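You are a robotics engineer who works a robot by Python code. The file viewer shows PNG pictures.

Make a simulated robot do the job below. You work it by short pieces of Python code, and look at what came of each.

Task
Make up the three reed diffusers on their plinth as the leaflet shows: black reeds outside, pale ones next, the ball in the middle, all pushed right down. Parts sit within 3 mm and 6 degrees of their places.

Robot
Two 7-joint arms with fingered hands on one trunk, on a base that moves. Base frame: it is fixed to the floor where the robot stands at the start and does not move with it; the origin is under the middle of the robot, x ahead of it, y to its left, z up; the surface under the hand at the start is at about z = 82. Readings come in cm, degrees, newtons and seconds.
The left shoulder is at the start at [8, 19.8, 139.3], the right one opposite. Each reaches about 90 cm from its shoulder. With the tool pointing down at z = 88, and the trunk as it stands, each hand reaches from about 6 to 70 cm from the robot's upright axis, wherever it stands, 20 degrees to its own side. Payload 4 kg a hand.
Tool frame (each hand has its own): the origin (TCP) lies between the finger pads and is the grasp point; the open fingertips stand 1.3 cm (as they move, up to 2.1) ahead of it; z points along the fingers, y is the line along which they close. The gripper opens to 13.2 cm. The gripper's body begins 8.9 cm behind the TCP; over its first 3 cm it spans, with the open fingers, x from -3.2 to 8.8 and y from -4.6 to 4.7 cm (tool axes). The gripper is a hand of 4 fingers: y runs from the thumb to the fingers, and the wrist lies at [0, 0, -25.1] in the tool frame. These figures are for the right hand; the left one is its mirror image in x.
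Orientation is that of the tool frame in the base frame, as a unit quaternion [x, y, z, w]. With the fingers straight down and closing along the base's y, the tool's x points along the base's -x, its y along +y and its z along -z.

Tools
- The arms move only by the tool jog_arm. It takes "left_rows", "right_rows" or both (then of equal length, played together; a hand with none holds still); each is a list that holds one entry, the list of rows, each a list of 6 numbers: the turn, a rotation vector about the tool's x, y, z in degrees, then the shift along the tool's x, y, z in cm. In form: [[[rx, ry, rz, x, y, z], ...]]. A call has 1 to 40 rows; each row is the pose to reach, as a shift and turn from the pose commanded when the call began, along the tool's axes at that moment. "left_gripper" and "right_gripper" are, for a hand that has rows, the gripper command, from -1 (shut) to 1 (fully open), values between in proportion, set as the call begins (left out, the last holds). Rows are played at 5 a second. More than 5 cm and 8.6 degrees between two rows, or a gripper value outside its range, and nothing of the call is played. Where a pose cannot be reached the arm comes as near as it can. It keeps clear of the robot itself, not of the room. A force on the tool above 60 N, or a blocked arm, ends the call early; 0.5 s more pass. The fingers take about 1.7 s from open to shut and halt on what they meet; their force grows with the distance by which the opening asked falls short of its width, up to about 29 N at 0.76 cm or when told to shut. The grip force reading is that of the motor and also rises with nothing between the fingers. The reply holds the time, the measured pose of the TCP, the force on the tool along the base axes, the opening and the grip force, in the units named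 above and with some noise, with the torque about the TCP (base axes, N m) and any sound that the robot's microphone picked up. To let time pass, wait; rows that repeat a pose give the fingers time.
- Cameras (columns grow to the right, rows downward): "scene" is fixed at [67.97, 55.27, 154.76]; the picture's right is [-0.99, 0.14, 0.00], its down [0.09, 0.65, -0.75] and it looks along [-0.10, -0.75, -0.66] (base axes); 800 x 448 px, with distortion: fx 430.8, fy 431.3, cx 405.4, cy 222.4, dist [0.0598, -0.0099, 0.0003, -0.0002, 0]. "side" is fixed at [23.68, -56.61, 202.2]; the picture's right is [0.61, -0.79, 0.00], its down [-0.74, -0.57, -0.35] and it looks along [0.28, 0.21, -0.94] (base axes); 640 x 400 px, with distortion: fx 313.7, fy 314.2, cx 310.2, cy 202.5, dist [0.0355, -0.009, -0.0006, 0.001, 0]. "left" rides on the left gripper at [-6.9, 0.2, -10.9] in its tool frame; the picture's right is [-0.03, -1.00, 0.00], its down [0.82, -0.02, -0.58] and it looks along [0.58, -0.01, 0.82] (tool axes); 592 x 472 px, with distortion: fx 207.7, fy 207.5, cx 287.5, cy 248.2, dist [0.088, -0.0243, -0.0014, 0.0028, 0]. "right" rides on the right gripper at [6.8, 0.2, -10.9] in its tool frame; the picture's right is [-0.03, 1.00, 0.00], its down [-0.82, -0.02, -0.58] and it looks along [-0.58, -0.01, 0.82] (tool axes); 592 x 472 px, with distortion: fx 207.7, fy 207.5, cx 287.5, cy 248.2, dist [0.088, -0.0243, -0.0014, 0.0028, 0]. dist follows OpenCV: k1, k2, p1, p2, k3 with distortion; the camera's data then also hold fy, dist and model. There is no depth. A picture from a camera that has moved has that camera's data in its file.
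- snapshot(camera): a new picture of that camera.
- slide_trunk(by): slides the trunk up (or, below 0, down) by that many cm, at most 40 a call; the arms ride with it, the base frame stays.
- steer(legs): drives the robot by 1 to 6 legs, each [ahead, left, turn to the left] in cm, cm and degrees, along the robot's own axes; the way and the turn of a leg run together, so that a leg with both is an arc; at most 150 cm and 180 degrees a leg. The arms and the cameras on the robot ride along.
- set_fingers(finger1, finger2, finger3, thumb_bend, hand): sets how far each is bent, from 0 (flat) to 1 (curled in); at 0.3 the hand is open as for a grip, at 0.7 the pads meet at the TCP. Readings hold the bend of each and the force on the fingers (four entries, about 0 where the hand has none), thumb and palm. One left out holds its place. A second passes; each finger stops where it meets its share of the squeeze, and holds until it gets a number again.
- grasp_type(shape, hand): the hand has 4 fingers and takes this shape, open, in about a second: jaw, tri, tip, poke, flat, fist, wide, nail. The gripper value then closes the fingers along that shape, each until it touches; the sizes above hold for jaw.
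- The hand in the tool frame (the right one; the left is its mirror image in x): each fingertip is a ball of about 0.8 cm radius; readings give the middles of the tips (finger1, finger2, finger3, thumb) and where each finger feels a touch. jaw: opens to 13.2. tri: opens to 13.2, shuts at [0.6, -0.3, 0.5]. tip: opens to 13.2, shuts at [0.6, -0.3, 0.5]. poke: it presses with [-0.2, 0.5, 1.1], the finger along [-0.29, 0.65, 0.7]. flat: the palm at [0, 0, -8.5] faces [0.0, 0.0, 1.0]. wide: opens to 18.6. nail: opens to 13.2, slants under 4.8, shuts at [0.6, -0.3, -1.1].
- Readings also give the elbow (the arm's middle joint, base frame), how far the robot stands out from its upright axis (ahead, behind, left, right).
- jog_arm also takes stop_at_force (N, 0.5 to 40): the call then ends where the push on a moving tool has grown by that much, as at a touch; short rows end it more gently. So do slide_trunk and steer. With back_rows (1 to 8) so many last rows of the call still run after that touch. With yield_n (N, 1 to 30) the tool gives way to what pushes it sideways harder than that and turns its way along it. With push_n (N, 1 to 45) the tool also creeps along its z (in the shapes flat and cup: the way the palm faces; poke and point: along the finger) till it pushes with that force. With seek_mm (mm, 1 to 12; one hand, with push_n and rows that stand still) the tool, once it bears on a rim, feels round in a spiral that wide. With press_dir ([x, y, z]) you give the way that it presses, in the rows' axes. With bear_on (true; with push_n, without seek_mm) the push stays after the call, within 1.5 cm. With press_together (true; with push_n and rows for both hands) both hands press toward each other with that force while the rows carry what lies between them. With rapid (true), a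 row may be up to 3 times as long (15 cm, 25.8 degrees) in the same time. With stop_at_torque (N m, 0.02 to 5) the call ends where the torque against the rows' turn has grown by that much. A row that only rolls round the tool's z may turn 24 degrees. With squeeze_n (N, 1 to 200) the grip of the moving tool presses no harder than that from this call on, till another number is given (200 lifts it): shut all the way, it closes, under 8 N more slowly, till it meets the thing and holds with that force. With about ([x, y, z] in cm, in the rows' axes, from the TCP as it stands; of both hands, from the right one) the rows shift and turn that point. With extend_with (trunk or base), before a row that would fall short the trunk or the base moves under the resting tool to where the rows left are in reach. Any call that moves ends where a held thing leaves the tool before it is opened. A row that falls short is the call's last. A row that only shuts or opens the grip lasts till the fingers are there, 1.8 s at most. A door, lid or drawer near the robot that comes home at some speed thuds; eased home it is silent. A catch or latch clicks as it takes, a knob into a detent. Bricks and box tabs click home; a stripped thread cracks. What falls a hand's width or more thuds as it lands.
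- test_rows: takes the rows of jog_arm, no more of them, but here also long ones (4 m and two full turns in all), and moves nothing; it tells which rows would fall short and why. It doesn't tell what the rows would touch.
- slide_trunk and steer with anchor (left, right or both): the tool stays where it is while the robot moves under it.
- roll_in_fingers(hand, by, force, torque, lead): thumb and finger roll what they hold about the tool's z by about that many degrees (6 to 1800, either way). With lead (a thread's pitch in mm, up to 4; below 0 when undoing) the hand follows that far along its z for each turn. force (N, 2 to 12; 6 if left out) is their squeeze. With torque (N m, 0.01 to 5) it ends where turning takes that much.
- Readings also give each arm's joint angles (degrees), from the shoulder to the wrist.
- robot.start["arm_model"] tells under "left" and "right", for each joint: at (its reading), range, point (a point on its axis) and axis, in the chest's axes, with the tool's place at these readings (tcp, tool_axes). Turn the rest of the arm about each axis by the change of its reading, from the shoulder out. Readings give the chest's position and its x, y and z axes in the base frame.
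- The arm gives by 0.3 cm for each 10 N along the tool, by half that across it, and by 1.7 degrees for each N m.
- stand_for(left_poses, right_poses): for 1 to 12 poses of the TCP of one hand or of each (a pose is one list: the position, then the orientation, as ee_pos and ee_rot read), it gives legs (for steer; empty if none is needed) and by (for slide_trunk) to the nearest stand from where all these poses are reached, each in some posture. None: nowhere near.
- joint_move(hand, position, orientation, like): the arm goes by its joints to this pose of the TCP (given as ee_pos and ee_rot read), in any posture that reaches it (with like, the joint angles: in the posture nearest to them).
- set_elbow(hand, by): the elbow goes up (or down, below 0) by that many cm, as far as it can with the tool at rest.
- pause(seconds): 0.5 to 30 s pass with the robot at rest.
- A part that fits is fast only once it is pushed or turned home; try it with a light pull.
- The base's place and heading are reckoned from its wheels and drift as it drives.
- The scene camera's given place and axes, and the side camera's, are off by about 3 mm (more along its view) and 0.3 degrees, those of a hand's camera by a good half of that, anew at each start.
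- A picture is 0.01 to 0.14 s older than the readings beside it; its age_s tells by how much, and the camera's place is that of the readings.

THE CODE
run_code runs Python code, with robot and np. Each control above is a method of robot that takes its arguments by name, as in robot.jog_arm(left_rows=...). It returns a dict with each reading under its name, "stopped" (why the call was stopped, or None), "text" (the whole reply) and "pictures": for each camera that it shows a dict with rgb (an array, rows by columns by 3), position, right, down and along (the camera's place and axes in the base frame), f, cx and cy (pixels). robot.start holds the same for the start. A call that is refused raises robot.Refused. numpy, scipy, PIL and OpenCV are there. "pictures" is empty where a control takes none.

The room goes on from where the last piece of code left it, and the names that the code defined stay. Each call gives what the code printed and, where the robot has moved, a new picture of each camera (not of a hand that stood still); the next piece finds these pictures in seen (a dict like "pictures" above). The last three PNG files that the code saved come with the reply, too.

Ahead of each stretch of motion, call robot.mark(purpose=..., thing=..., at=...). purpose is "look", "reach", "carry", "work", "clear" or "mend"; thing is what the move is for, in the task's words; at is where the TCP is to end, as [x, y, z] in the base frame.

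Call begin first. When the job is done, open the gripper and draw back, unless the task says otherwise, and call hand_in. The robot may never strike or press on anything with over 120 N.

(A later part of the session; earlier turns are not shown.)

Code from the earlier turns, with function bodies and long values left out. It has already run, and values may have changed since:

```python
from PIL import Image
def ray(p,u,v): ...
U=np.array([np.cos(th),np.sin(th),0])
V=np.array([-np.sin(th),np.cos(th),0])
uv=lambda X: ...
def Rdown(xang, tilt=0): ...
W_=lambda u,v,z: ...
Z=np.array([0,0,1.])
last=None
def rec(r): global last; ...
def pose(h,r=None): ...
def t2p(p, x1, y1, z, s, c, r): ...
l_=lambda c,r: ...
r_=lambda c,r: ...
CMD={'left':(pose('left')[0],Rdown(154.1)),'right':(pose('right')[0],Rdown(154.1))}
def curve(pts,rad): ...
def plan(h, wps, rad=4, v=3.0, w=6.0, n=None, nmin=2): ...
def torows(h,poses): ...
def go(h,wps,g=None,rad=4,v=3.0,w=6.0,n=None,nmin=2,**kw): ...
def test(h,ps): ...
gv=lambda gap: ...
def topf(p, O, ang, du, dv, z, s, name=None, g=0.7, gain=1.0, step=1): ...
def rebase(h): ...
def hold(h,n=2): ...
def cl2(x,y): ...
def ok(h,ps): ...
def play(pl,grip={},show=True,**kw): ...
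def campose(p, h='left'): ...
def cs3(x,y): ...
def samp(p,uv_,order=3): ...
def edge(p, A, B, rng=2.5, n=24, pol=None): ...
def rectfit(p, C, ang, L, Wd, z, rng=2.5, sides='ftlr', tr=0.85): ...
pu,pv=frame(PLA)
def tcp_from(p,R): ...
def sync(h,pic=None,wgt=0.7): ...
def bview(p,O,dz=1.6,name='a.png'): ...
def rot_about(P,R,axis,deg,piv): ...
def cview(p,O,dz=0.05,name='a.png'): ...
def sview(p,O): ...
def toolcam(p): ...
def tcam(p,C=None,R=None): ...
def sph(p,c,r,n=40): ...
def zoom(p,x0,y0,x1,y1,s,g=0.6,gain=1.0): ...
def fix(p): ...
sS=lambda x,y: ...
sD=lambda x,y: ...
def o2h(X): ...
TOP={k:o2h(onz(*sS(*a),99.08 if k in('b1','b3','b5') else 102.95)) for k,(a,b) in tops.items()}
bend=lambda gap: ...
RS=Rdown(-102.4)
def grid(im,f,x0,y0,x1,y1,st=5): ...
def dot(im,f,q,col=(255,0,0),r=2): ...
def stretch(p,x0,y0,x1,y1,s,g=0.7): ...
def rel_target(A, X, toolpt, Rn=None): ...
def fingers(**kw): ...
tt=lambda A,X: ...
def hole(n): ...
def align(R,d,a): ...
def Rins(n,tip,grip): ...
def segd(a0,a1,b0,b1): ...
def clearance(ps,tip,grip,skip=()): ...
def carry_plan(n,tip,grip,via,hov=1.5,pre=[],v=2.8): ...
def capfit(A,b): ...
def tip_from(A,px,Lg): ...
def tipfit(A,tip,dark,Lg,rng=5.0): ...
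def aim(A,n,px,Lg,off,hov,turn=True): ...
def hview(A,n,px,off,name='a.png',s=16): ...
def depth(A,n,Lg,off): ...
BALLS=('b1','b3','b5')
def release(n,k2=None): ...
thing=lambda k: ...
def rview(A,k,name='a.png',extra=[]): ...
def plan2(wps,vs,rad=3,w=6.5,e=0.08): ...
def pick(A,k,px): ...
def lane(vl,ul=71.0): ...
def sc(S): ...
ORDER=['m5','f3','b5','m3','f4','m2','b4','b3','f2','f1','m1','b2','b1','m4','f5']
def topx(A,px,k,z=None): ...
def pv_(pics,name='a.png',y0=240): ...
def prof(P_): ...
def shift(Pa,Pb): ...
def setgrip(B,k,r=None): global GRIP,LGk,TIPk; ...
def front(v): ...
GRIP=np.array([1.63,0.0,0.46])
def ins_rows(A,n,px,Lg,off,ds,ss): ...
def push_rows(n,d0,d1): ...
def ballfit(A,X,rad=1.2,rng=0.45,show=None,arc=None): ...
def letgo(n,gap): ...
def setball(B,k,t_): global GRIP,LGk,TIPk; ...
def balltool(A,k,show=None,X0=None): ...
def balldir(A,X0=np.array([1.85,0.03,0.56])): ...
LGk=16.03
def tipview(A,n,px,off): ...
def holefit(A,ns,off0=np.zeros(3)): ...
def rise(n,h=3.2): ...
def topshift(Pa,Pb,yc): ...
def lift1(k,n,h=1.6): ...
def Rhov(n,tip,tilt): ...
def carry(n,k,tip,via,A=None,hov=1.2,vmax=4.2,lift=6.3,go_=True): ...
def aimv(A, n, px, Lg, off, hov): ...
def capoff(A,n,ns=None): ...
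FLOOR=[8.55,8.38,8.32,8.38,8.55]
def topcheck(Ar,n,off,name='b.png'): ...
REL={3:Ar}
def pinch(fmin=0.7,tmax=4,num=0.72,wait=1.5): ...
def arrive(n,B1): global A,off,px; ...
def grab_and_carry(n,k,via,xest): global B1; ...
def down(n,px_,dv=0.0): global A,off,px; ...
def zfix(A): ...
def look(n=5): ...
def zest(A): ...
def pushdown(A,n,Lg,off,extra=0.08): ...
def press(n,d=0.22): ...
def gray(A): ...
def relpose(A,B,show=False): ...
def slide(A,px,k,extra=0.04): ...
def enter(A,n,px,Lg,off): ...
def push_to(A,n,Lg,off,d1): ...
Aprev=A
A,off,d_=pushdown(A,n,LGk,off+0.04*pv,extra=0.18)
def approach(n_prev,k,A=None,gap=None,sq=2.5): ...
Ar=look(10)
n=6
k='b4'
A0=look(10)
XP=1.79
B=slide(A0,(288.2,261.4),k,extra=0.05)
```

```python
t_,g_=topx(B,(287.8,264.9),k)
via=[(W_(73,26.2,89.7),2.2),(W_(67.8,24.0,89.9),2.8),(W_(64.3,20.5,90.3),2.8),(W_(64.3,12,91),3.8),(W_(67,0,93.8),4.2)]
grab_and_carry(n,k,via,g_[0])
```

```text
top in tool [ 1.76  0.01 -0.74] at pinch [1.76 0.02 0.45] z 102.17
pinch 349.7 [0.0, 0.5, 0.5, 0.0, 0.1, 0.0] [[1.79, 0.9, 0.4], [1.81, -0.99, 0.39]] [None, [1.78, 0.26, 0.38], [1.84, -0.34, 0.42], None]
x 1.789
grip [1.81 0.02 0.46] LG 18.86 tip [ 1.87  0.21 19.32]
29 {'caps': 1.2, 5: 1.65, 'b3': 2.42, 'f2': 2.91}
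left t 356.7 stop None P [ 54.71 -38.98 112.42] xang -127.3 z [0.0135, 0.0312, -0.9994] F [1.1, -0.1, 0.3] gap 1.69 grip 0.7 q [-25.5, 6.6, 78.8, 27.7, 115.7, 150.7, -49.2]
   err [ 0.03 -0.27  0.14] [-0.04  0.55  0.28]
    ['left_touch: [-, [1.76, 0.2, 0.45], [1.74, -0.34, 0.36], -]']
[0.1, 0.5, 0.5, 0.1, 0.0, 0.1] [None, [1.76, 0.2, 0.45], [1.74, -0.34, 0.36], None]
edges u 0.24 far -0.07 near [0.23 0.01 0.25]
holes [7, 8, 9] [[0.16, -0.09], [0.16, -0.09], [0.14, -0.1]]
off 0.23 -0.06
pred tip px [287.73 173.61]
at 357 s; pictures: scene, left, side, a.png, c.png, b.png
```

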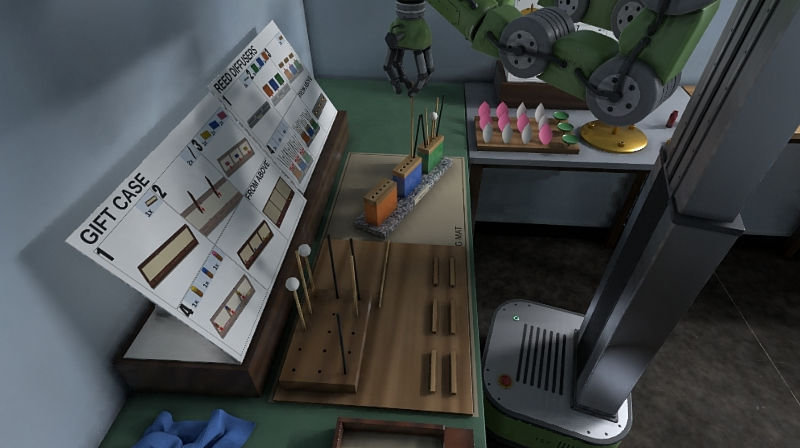

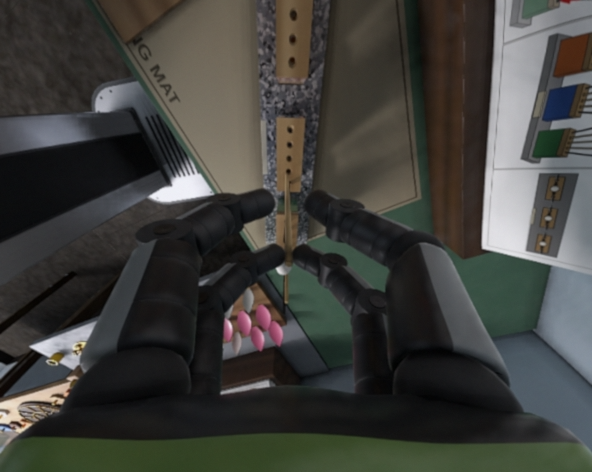

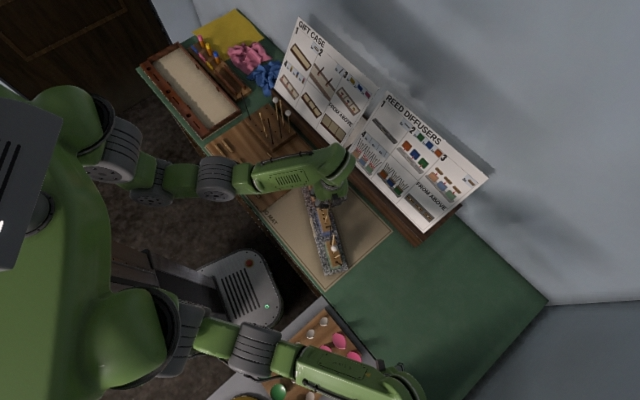

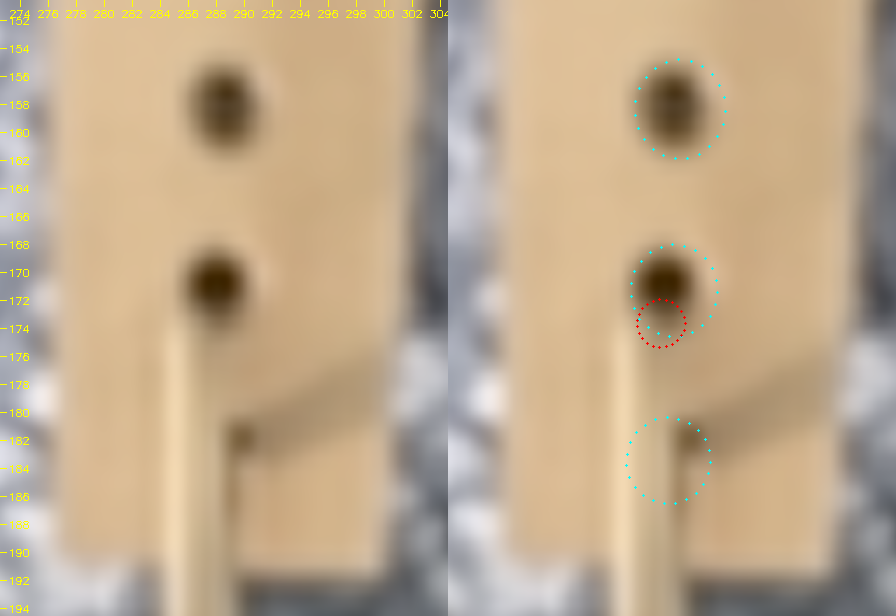

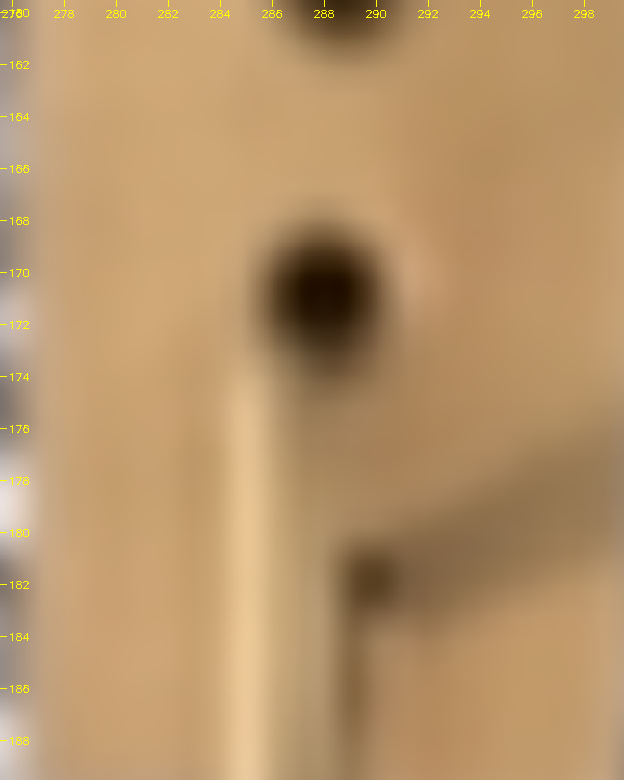

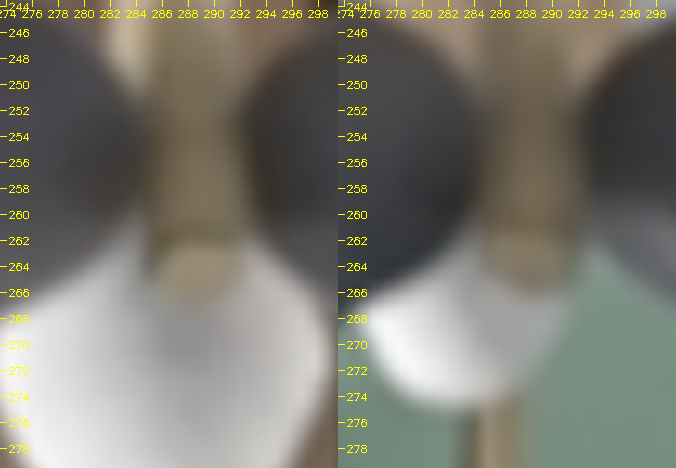

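```python
GRIP[:2]=[1.76,-0.05]
down(n,(286.3,174.5))
```

```text
tip tool [ 2.    0.2  19.31] height 1.25 lateral u -0.35 v -0.11 tilt u 1.2 v -1.1
[0.1, 0.5, 0.5, 0.1, 0.0, 0.0] [None, [1.65, 0.19, 0.41], [1.68, -0.31, 0.49], None]
edges u 0.02 far -0.25 near [0.01 0.03 0.  ]
holes [7, 8, 9] [[0.04, -0.07], [0.02, -0.09], [0.02, -0.11]]
off 0.06 -0.06
tip tool [ 2.    0.2  19.31] height 0.41 lateral u 0.17 v 0.26 tilt u 1.0 v -1.4
at 357 s; pictures: scene, left, side, a.png, c.png
```

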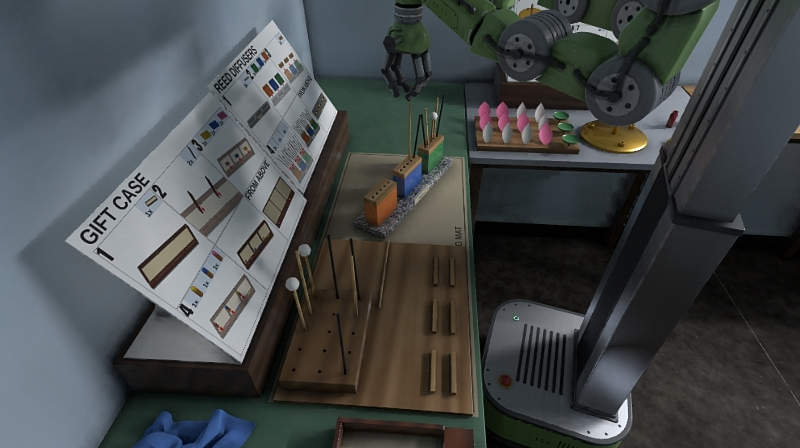

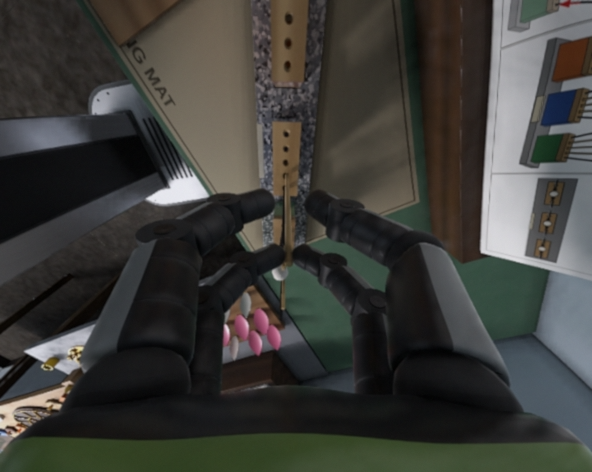

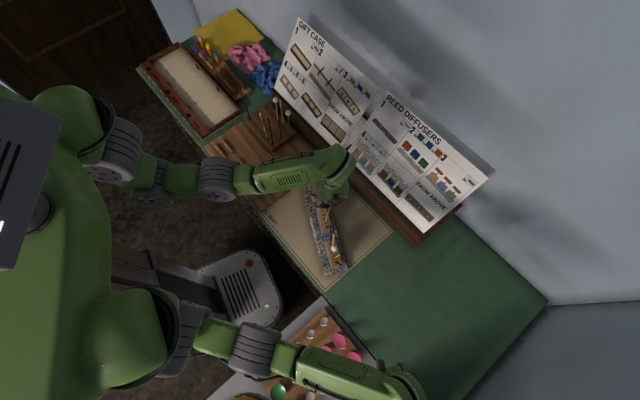

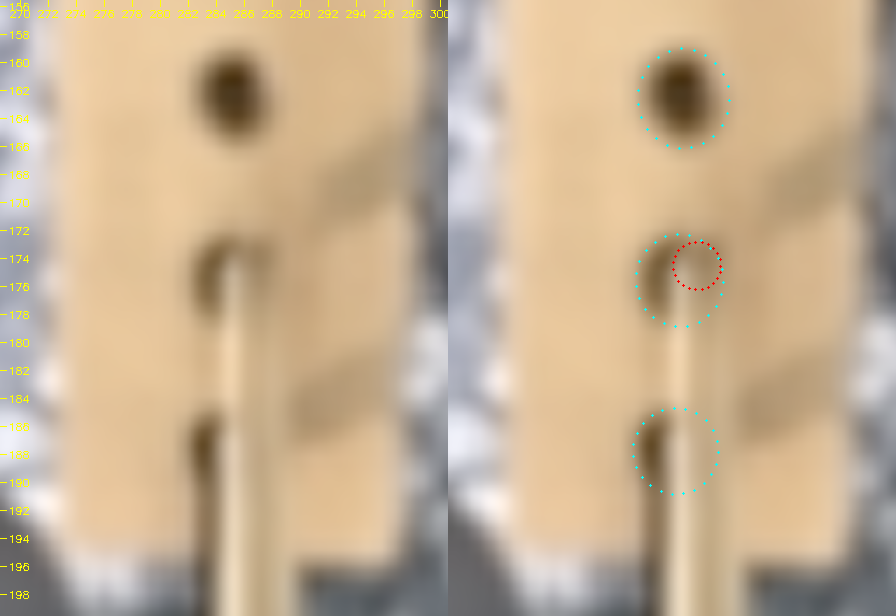

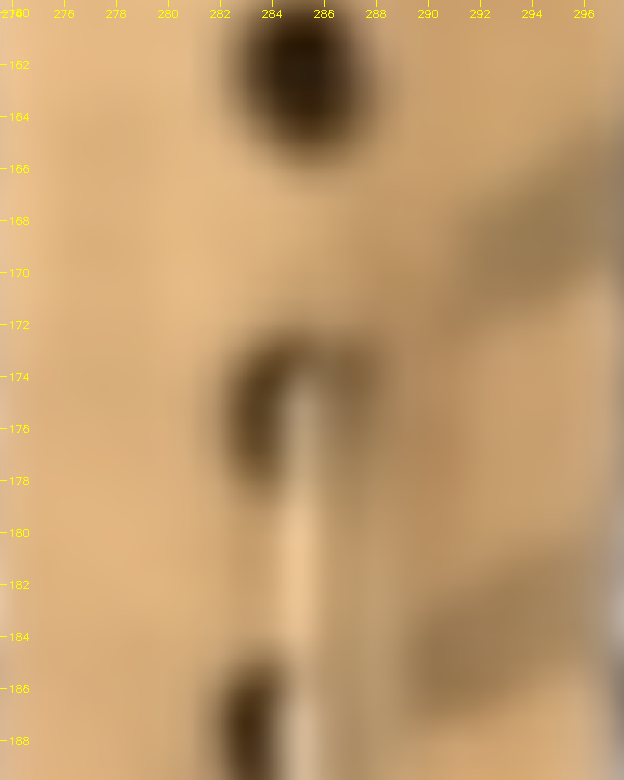

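```python
def enter(A,n,px,Lg,off):
    H,a=hole(n)
    if n%5 in (0,4): ds,ss=[-0.35,-0.2,0.05,0.3,0.45,0.6,0.75,0.95,1.2,1.6],np.array([0,0,0,0.08,0.28,0.52,0.75,0.92,1,1])*(0.94 if n in (5,10) else 1)
    else: ds,ss=[-0.35,-0.2,0.05,0.3,0.6,1.0,1.6],[0,0,0,0.15,0.5,0.85,1]
    ps=ins_rows(A,n,px,Lg,off,ds,ss)
    if not ok('left',ps): return A,off
    robot.mark(purpose='work',thing=thing(ORDER[n]),at=[float(x) for x in ps[-1][0]-6.8*a])
    r=play({'left':ps},show=False);print(r['stopped'],r['left_finger forces'],r.get('left_touch'))
    A2_=look(12);o=capoff(A2_,n);depth(A2_,n,Lg,o);hview(A2_,n,px,o,s=14);return A2_,o
px=np.array([286.3,174.7]);GRIP[0]=1.73
Aprev=A;A,off=enter(A,n,px,LGk,off);pv_([Aprev,A],'b.png',y0=244)
```

```text
None [0.0, 0.5, 0.4, 0.0, 0.0, 0.0] [None, [1.63, 0.18, 0.41], [1.73, -0.29, 0.42], None]
edges u 0.21 far -0.09 near [-0.01 -0.01  0.01]
holes [7, 8, 9] [[0.09, -0.08], [0.13, -0.09], [0.11, -0.09]]
off 0.19 -0.06
depth 1.54 grip lateral u 0.05 t -0.00
at 359 s; pictures: scene, left, side, a.png, b.png
```

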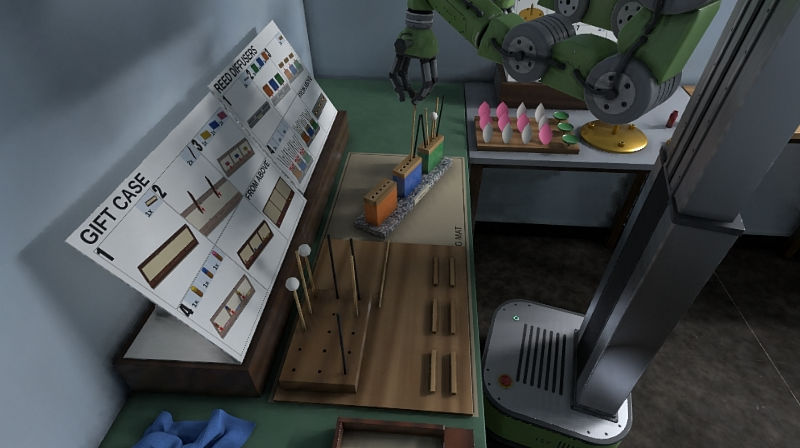

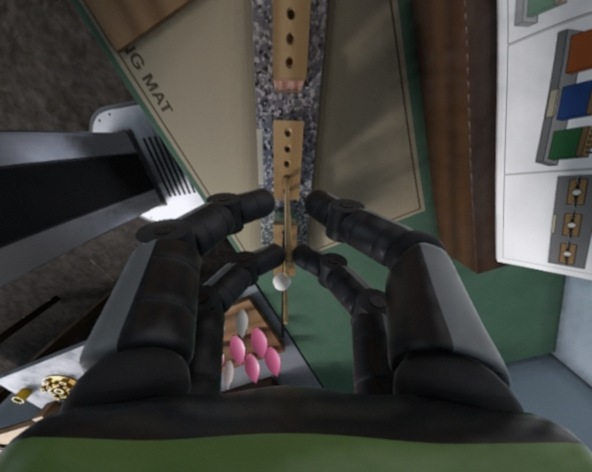

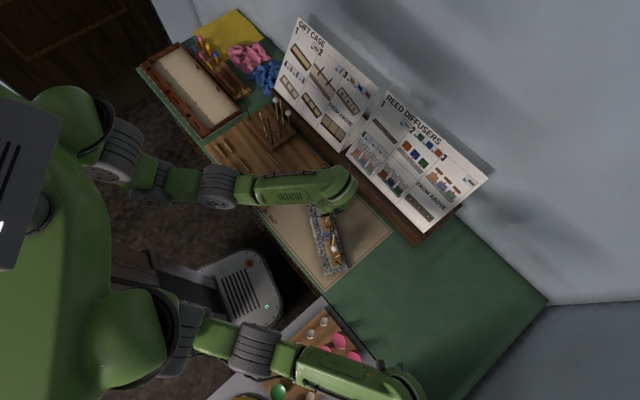

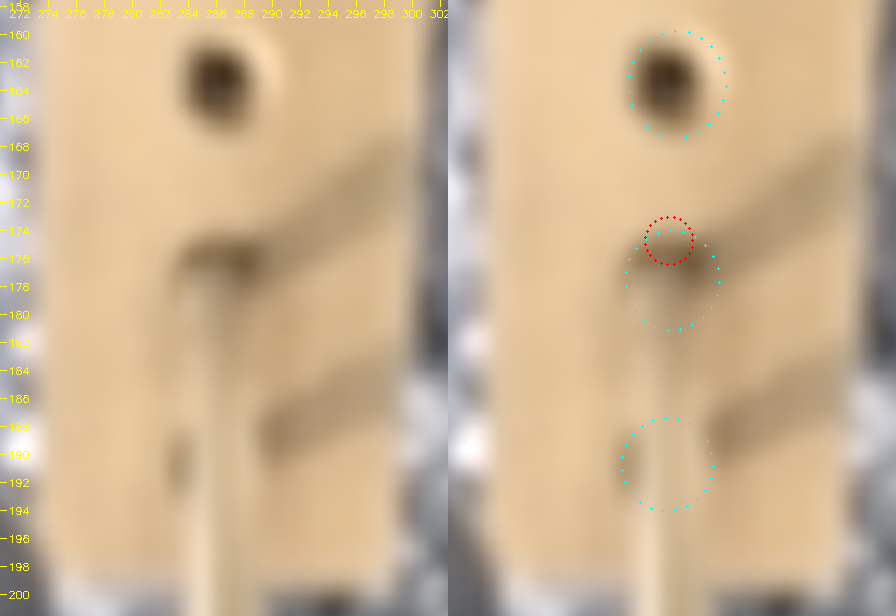

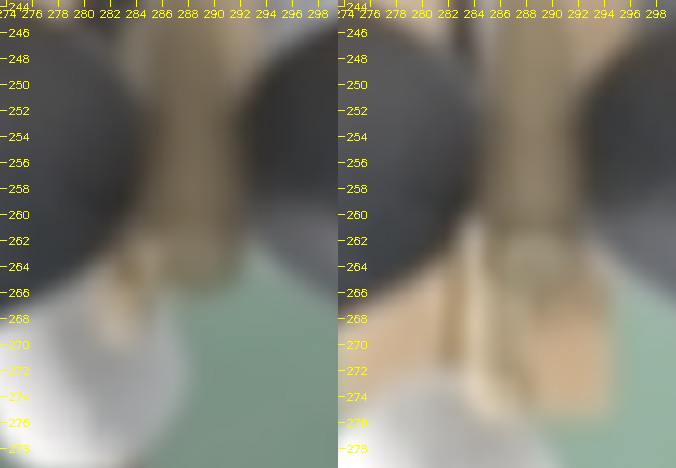

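```python
Aprev=A;A,off,d_=pushdown(A,n,LGk,off,extra=0.15);pv_([Aprev,A],'b.png',y0=244)
```

```text
['stopped in row 11 (left hand): the held thing left the tool; the commanded pose is now the measured one']
stopped in row 11 (left hand): the held thing left the tool; the commanded pose is now the measured one [0.1, 0.0, 0.0, 0.1, 0.0, 0.0] None [-0.2, 0.7, -1.0]
edges u 0.09 far 0.06 near [0.17 0.15 0.16]
holes [7, 8, 9] [[0.02, 0.05], [-0.0, 0.07], [0.01, 0.07]]
off 0.08 0.09
depth 8.58 grip lateral u -0.15 t -0.01
at 363 s; pictures: scene, left, side, b.png
```

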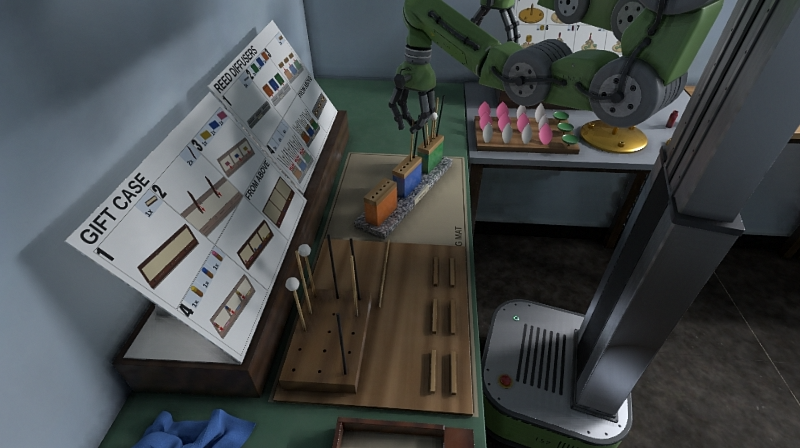

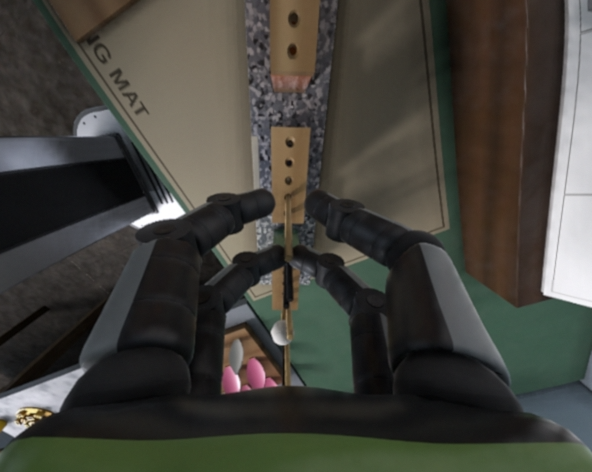

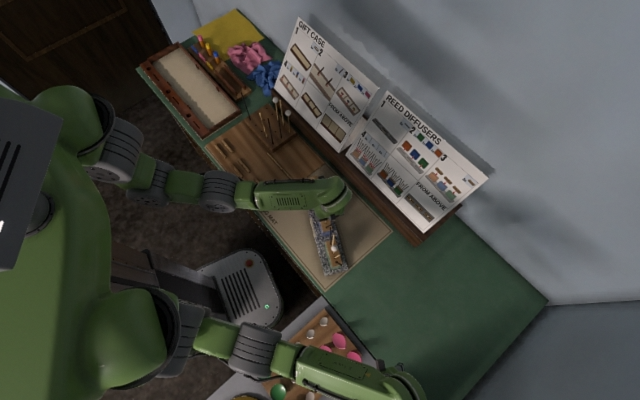

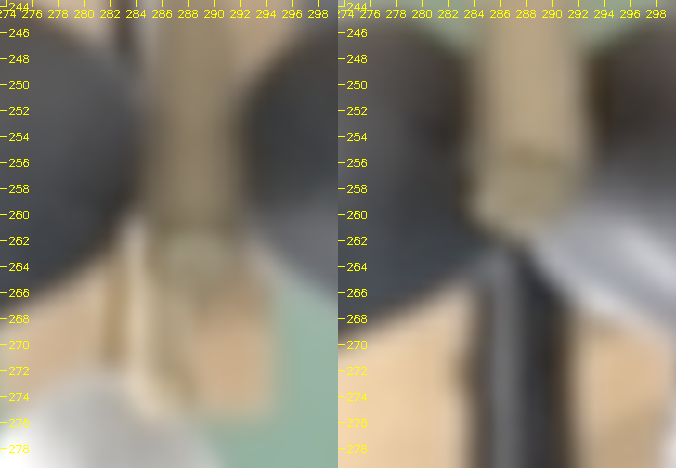

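```python
letgo(n,1.6);Ar=look(10);o=capoff(Ar,n);topcheck(Ar,n,o);REL[n]=Ar;print(Ar['tcp'],A['tcp'])
```

```text
let go 364.4 1.67 [0.0, 0.0, 0.0, 0.0, 0.0, 0.0] None
edges u 0.20 far -0.08 near [ 0.   -0.01 -0.02]
holes [7, 8, 9] [[0.12, -0.11], [0.11, -0.09], [0.11, -0.09]]
off 0.19 -0.07
model top px [291.36 262.54]
[ 54.02 -39.5  103.  ] [ 54.06 -39.28 102.6 ]
at 364 s; pictures: scene, left, side, b.png
```

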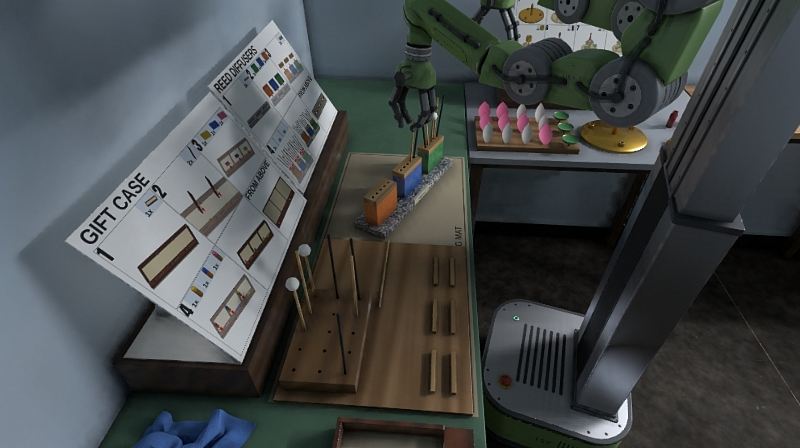

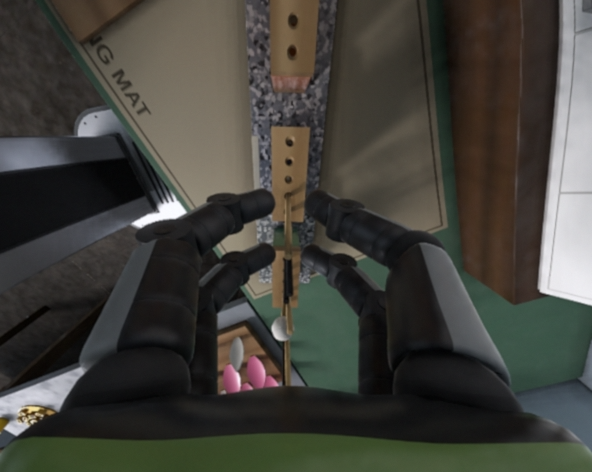

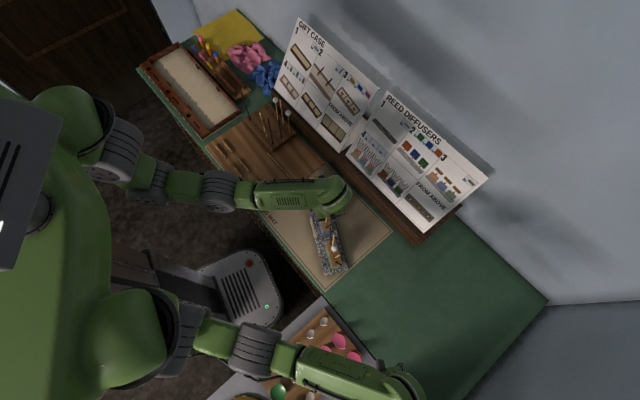

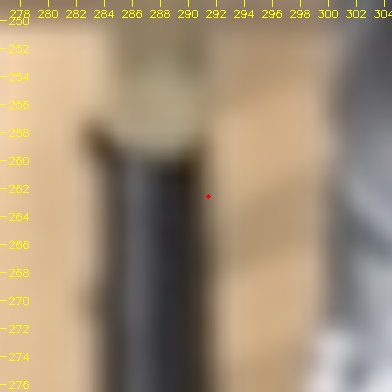

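```python
def toperr(Ar,n,o,px,L=None):
    H,a=hole(n);L=(20.08-FLOOR[n%5]) if L is None else L;M=H+o+a*L;C,w=ray(Ar,*px);X=C+w*((M-C)@a)/(w@a);t=np.cross(a,pu);e=X-M
    print('top error u %.2f t %.2f'%(e@pu,e@t),'in tool',tt(Ar,X));return X,M
X,M=toperr(Ar,n,o,(287.8,256.5))
H,a=hole(n);t=np.cross(a,pu)
P,R=CMD['left'];xt=tt(Ar,X)
robot.mark(purpose='mend',thing='pale reed',at=[float(x) for x in P])
P1=P+R@np.array([xt[0]-2.6,0,0.25])
go('left',[(P1,R)],v=0.9,show=False)
B=look(8);o1=capoff(B,n)
# notch of the pair at gap 0.2 lies at tool x = 1.8+0.53, about 0.9 cm under the top
Xn=H+o1+a*((B['tcp']+B['R']@np.array([2.33,0,0.45])-H-o1)@a)-0.1*t+0.06*pu
D=Xn-(B['tcp']+B['R']@np.array([2.33,0.0,0.45]));print('push',D@pu,D@t)
im,f=stretch(B,266,240,310,300,10);grid(im,f,266,240,310,300,4);Image.fromarray(im).save('a.png')
```

```text
top error u -0.24 t 0.47 in tool [ 1.24  0.02 -0.55]
edges u 0.22 far -0.02 near [0.07 0.12 0.08]
holes [7, 8, 9] [[0.11, -0.05], [0.1, -0.02], [0.1, -0.03]]
off 0.20 -0.00
push 0.3265334526599007 -0.8238827395159072
at 366 s; pictures: scene, left, side, a.png
```

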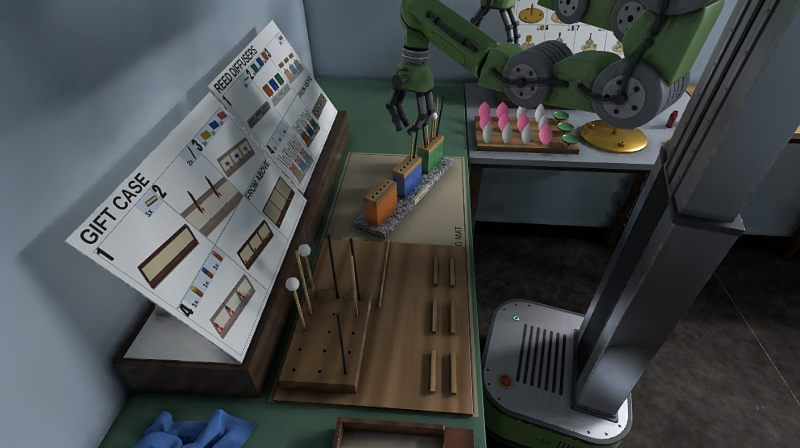

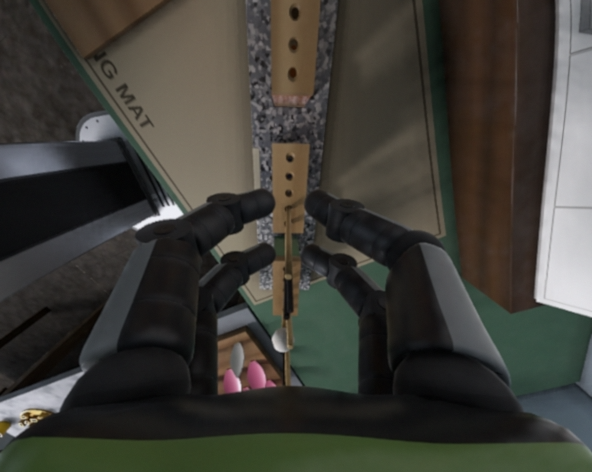

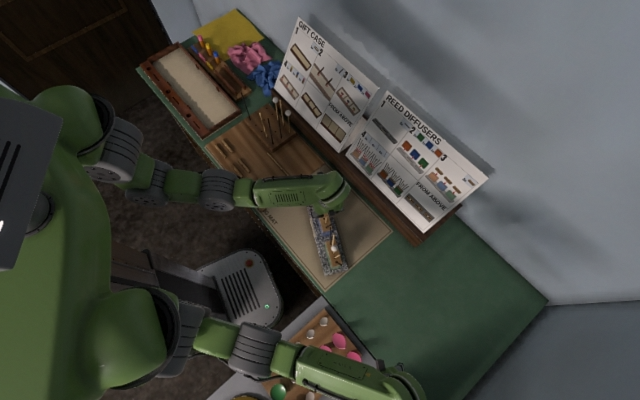

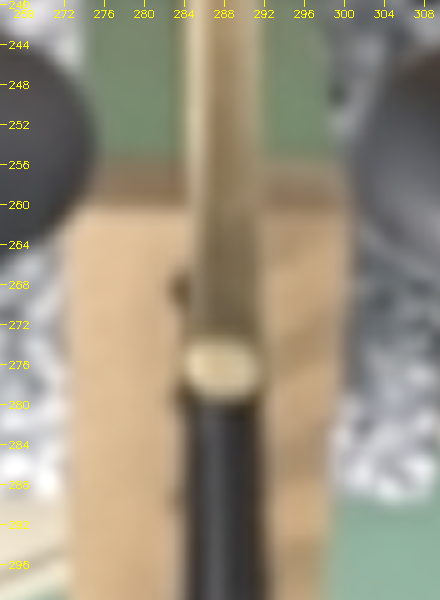

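```python
P,R=CMD['left'];Dl=D-(D@a)*a
ps=[(P,R),(P+0.2*Dl,R),(P+0.5*Dl,R),(P+0.8*Dl,R),(P+Dl,R)]
r=play({'left':ps},{'left':gv(0.18)},show=False,squeeze_n=9);print(r['stopped'],r['left_finger_gap'],r['left_finger forces'],r['left_fingertips'][1:3])
B=look(10);o1=capoff(B,n);topcheck(B,n,o1)
```

```text
None 0.0 [0.0, 0.0, 0.1, 0.0, 0.0, 0.0] [[1.78, 0.28, 0.52], [1.85, -0.54, 0.37]]
edges u 0.06 far -0.12 near [0.01 0.   0.  ]
holes [7, 8, 9] [[-0.11, -0.87], [0.02, -0.1], [-0.01, -0.11]]
off 0.05 -0.33
model top px [283.27 277.36]
at 368 s; pictures: scene, left, side, b.png
```

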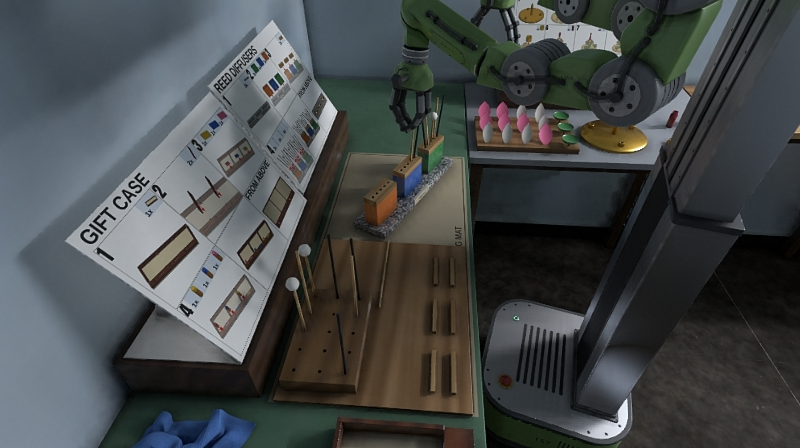

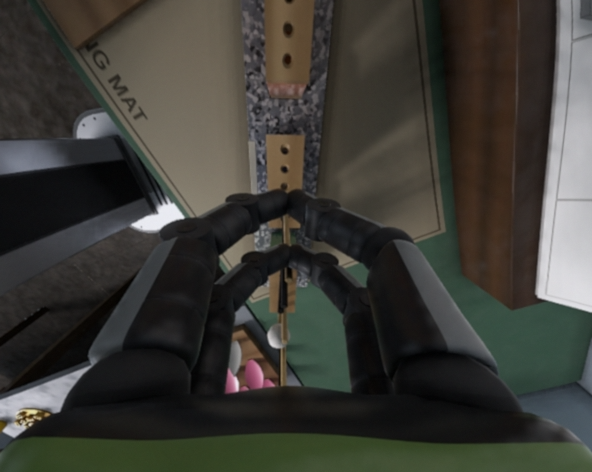

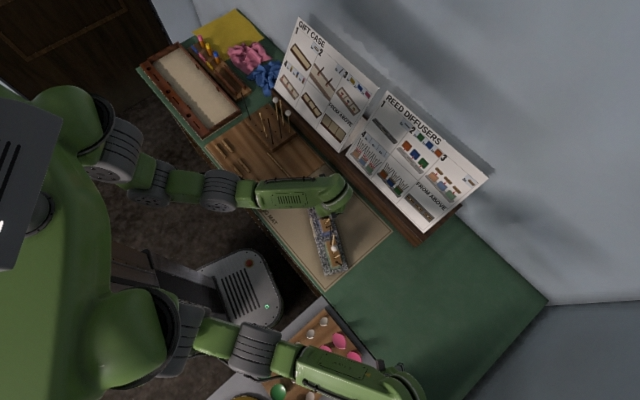

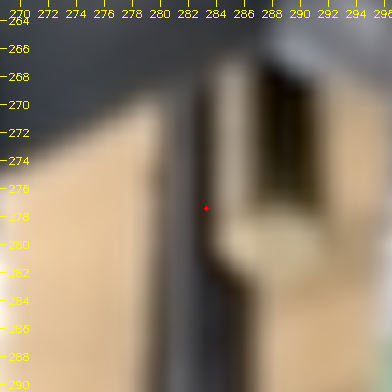

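```python
h=holefit(B,[8,9]).mean(0);o1=(h[0]+0.06)*pu+(h[1]+0.03)*pv
X,M=toperr(B,n,o1,(288.0,280.2));xt=tt(B,X);P,R=CMD['left']
dirr=tt(B,H+o1)-xt;g_=xt+dirr*(0.42-xt[2])/dirr[2];print(g_)
P1=P+R@np.array([g_[0]-1.8,g_[1]-0.02,0])
r=play({'left':[(P,R),(P+0.3*(P1-P),R),(P+0.75*(P1-P),R),(P1,R)]},{'left':gv(1.2)},show=False,squeeze_n=2.5);print(r['left_finger_gap'])
B=look(10);o1=capoff(B,n);topcheck(B,n,o1)
```

```text
holes [8, 9] [[0.02, -0.1], [-0.01, -0.11]]
top error u 0.29 t -0.52 in tool [ 2.83 -0.03 -0.98]
[2.8  0.02 0.42]
1.2
edges u 0.14 far -0.19 near [0.1  0.08 0.07]
holes [7, 8, 9] [[0.05, -0.05], [0.04, -0.03], [0.02, -0.0]]
off 0.13 0.00
model top px [283.84 262.03]
at 370 s; pictures: scene, left, side, b.png
```

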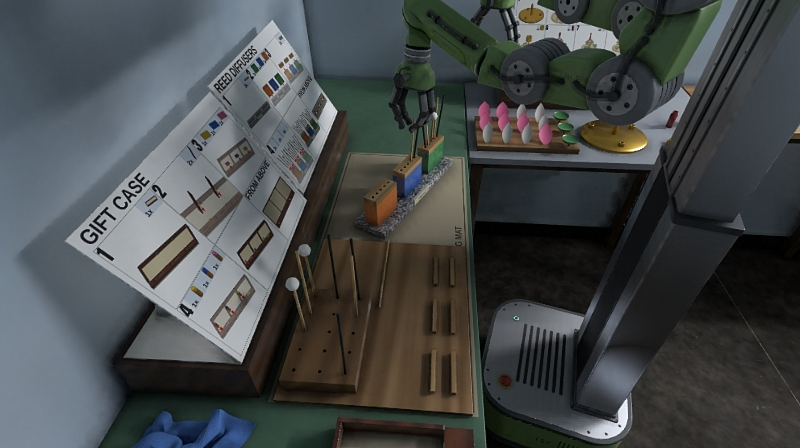

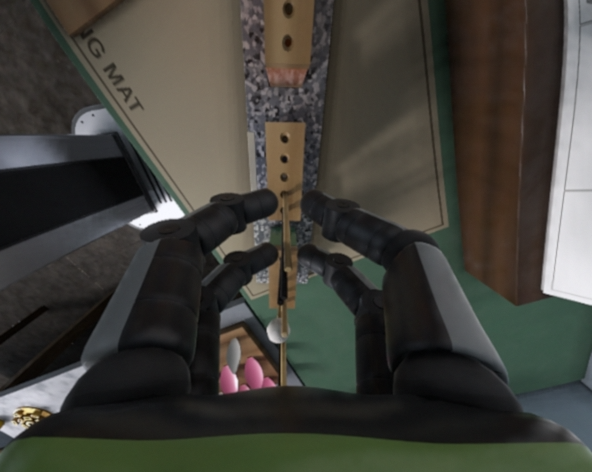

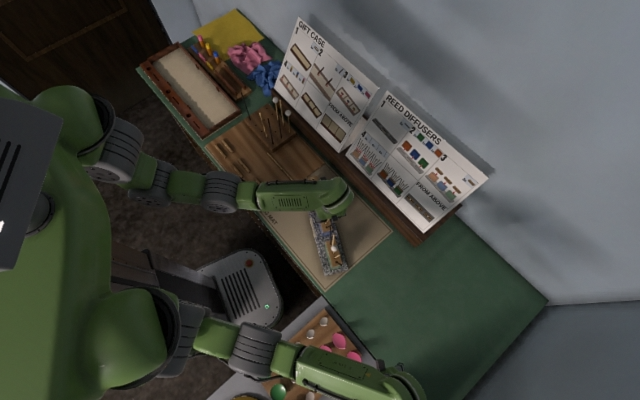

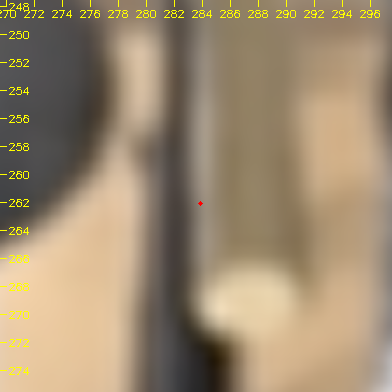

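```python
X,M=toperr(B,n,o1,(287.2,269.1));e=X-M
def pinch(fmin=0.7,tmax=4,num=0.72,wait=1.5):
    r=rec(robot.set_fingers(hand='left',finger2=num,finger3=num));t0=r['time'];again=0
    while min(r['left_finger forces'][1:3])<fmin and r['time']-t0<tmax:
        if min(r['left_finger forces'][1:3])>=0.3 and again<2 and r['time']-t0>1.4:
            r=rec(robot.set_fingers(hand='left',finger2=num+0.005,finger3=num+0.005));again+=1
        else: r=rec(robot.pause(seconds=wait));wait=0.5
    t=r.get('left_touch');print('pinch',r['time'],again,r['left_finger forces'],r['left_fingertips'][1:3],t)
    return None if (t is None or t[1] is None or t[2] is None) else 0.5*(np.array(t[1])+np.array(t[2]))
g=pinch(fmin=0.45,wait=1.0)
if g is not None:
    P,R=CMD['left'];Dl=(-(e@t)+0.1)*0.88*t+(-(e@pu)-0.08)*0.88*pu
    r=go('left',[(P+Dl,R)],v=0.3,show=False);print(r['stopped'],r['left_finger forces'],r.get('left_touch'))
B=look(10);o1=capoff(B,n);topcheck(B,n,o1)
```

```text
top error u 0.22 t -0.55 in tool [ 1.92  0.04 -0.95]
pinch 372.0 0 [0.0, 1.1, 1.1, 0.0, 0.0, 0.1] [[1.81, 0.8, 0.35], [1.72, -0.99, 0.51]] [None, [1.78, 0.17, 0.44], [1.78, -0.31, 0.51], None]
None [0.0, 1.1, 1.0, 0.0, 0.0, 0.1] [None, [1.81, 0.24, 0.4], [1.8, -0.27, 0.52], None]
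edges u 0.04 far -0.09 near [ 0.   -0.03 -0.04]
holes [7, 8, 9] [[-0.01, -0.12], [-0.02, -0.12], [-0.02, -0.12]]
off 0.05 -0.09
model top px [288.1  267.89]
at 373 s; pictures: scene, left, side, b.png
```

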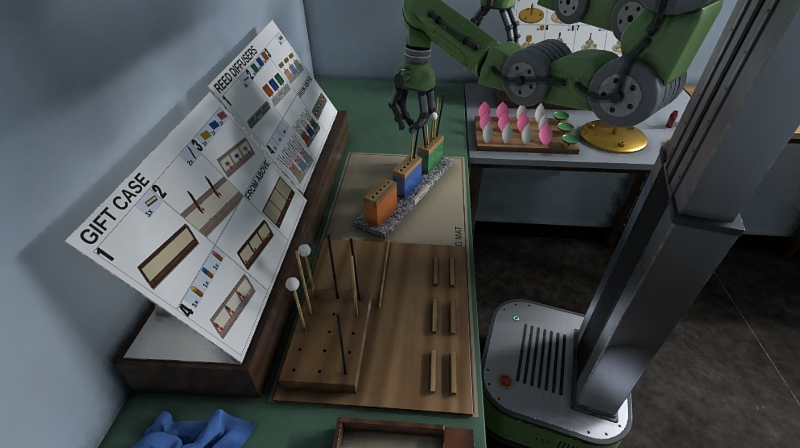

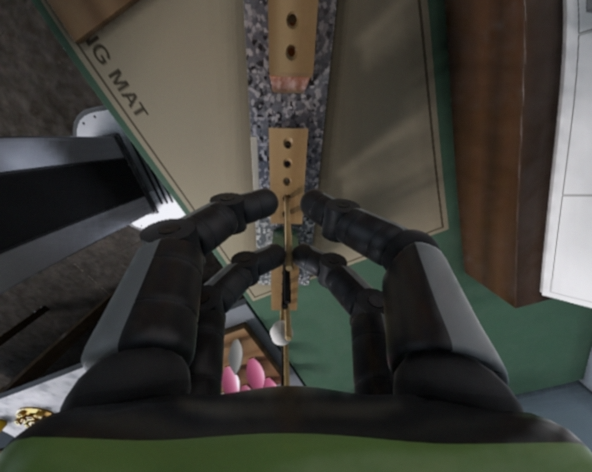

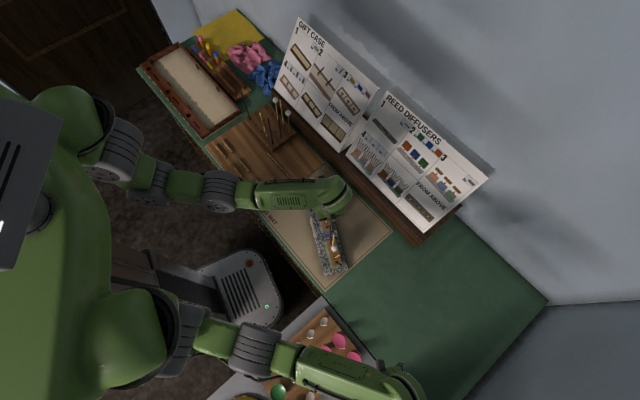

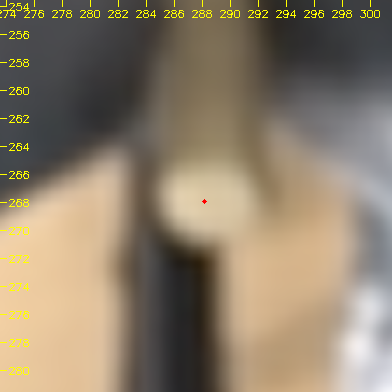

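```python
letgo(n,1.6);Ar=look(10);o=capoff(Ar,n);topcheck(Ar,n,o);REL[n]=Ar
n=7;k='b3';TOP[k][2]=98.9;XP=1.80
r=approach(6,k,Ar,gap=3.2)
A0=look(16);t_=balltool(A0,k,'a.png');print(A0['tcp'],last['left_fingertips'],last.get('left_touch'))
```

```text
let go 374.0 1.59 [0.0, 0.0, 0.0, 0.1, 0.0, 0.0] None
edges u 0.08 far -0.12 near [-0.01 -0.03 -0.04]
holes [7, 8, 9] [[-0.01, -0.13], [-0.01, -0.1], [-0.01, -0.13]]
off 0.07 -0.09
model top px [288.47 268.14]
left t 379.8 stop None P [80.35  7.17 99.41] xang -101.9 z [-0.0053, 0.0034, -1.0] F [-1.2, 0.5, -0.4] gap 3.15 grip 0.0 q [34.7, 33.2, 36.4, 23.4, 142.4, 113.7, -58.3]
   err [-0.42  0.1  -0.04] [0.2  0.3  0.47]
ball 38 [77.   22.86 98.85] tool by z [ 1.36 -0.08  0.49] by size [ 1.43 -0.08  0.58]
[80.33  7.17 99.39] [[-1.83, 2.47, 0.51], [1.8, 2.35, 0.47], [1.81, -2.38, 0.49], [-1.93, -2.4, 0.48]] None
at 380 s; pictures: scene, left, side, b.png, a.png
```

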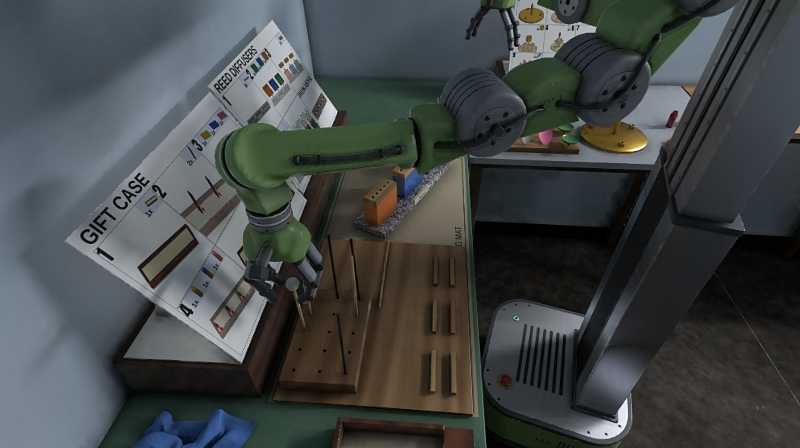

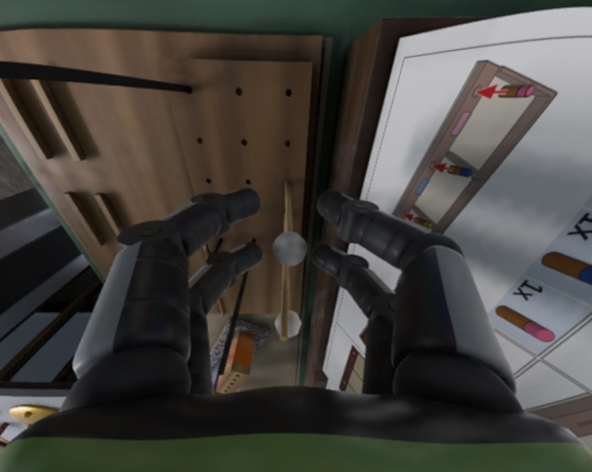

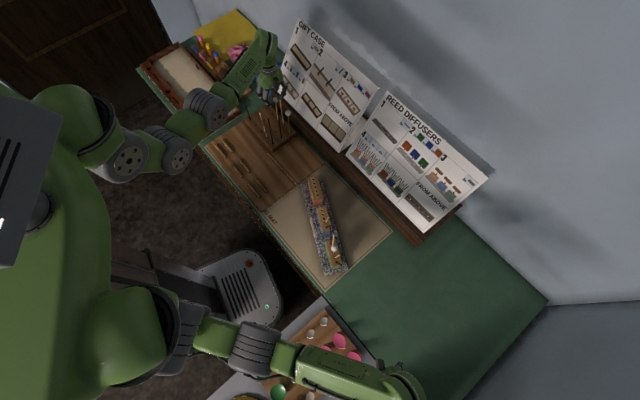

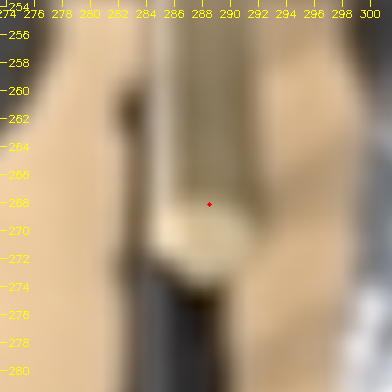

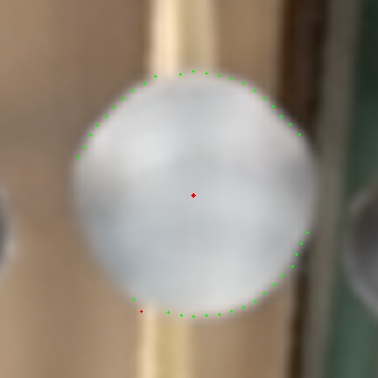

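```python
BT=np.array([1.84,0.03,0.55])
def bslide(A,t_,k,extra=0.05):
    P,R=CMD['left'];d=t_-BT;d[0]+=np.sign(d[0])*extra
    go('left',[(P+R@d,R)],v=0.6,show=False,nmin=2 if np.abs(d).max()>0.3 else 1)
    B=look(16);z1=relpose(A,B)[2];nz=A.get('nz',1);z=(nz*z1+B['tcp'][2])/(nz+1);print('z chained %.2f read %.2f'%(z1,B['tcp'][2]))
    dd=z-B['tcp'][2];B['tcp']=B['tcp']+dd*Z;B['position']=B['position']+dd*Z;B['nz']=nz+1
    return B,balltool(B,k,'a.png')
B,t_=bslide(A0,t_,k)
g=None
if abs(t_[0]-BT[0])<0.1 and abs(t_[2]-BT[2])<0.08:
    g=pinch(fmin=1.0,wait=0.5);B1=look(16);print(balldir(B1))
```

```text
n 29 med res 0.13 dcam [-0.06 -0.08 -0.03] rot [-0.02 -0.04  0.1 ] sd z 0.052
z chained 99.43 read 99.46
ball 42 [77.   22.95 98.89] tool by z [1.85 0.13 0.54] by size [1.87 0.13 0.56]
pinch 381.9 0 [0.0, 1.2, 1.2, 0.0, 0.1, 0.1] [[1.76, 1.85, 0.54], [1.77, -1.81, 0.6]] [None, [1.74, 1.18, 0.45], [1.65, -1.1, 0.58], None]
(array([1.85, 0.06, 0.56]), array([1.87, 0.06, 0.59]), 27)
at 382 s; pictures: scene, left, side, a.png
```

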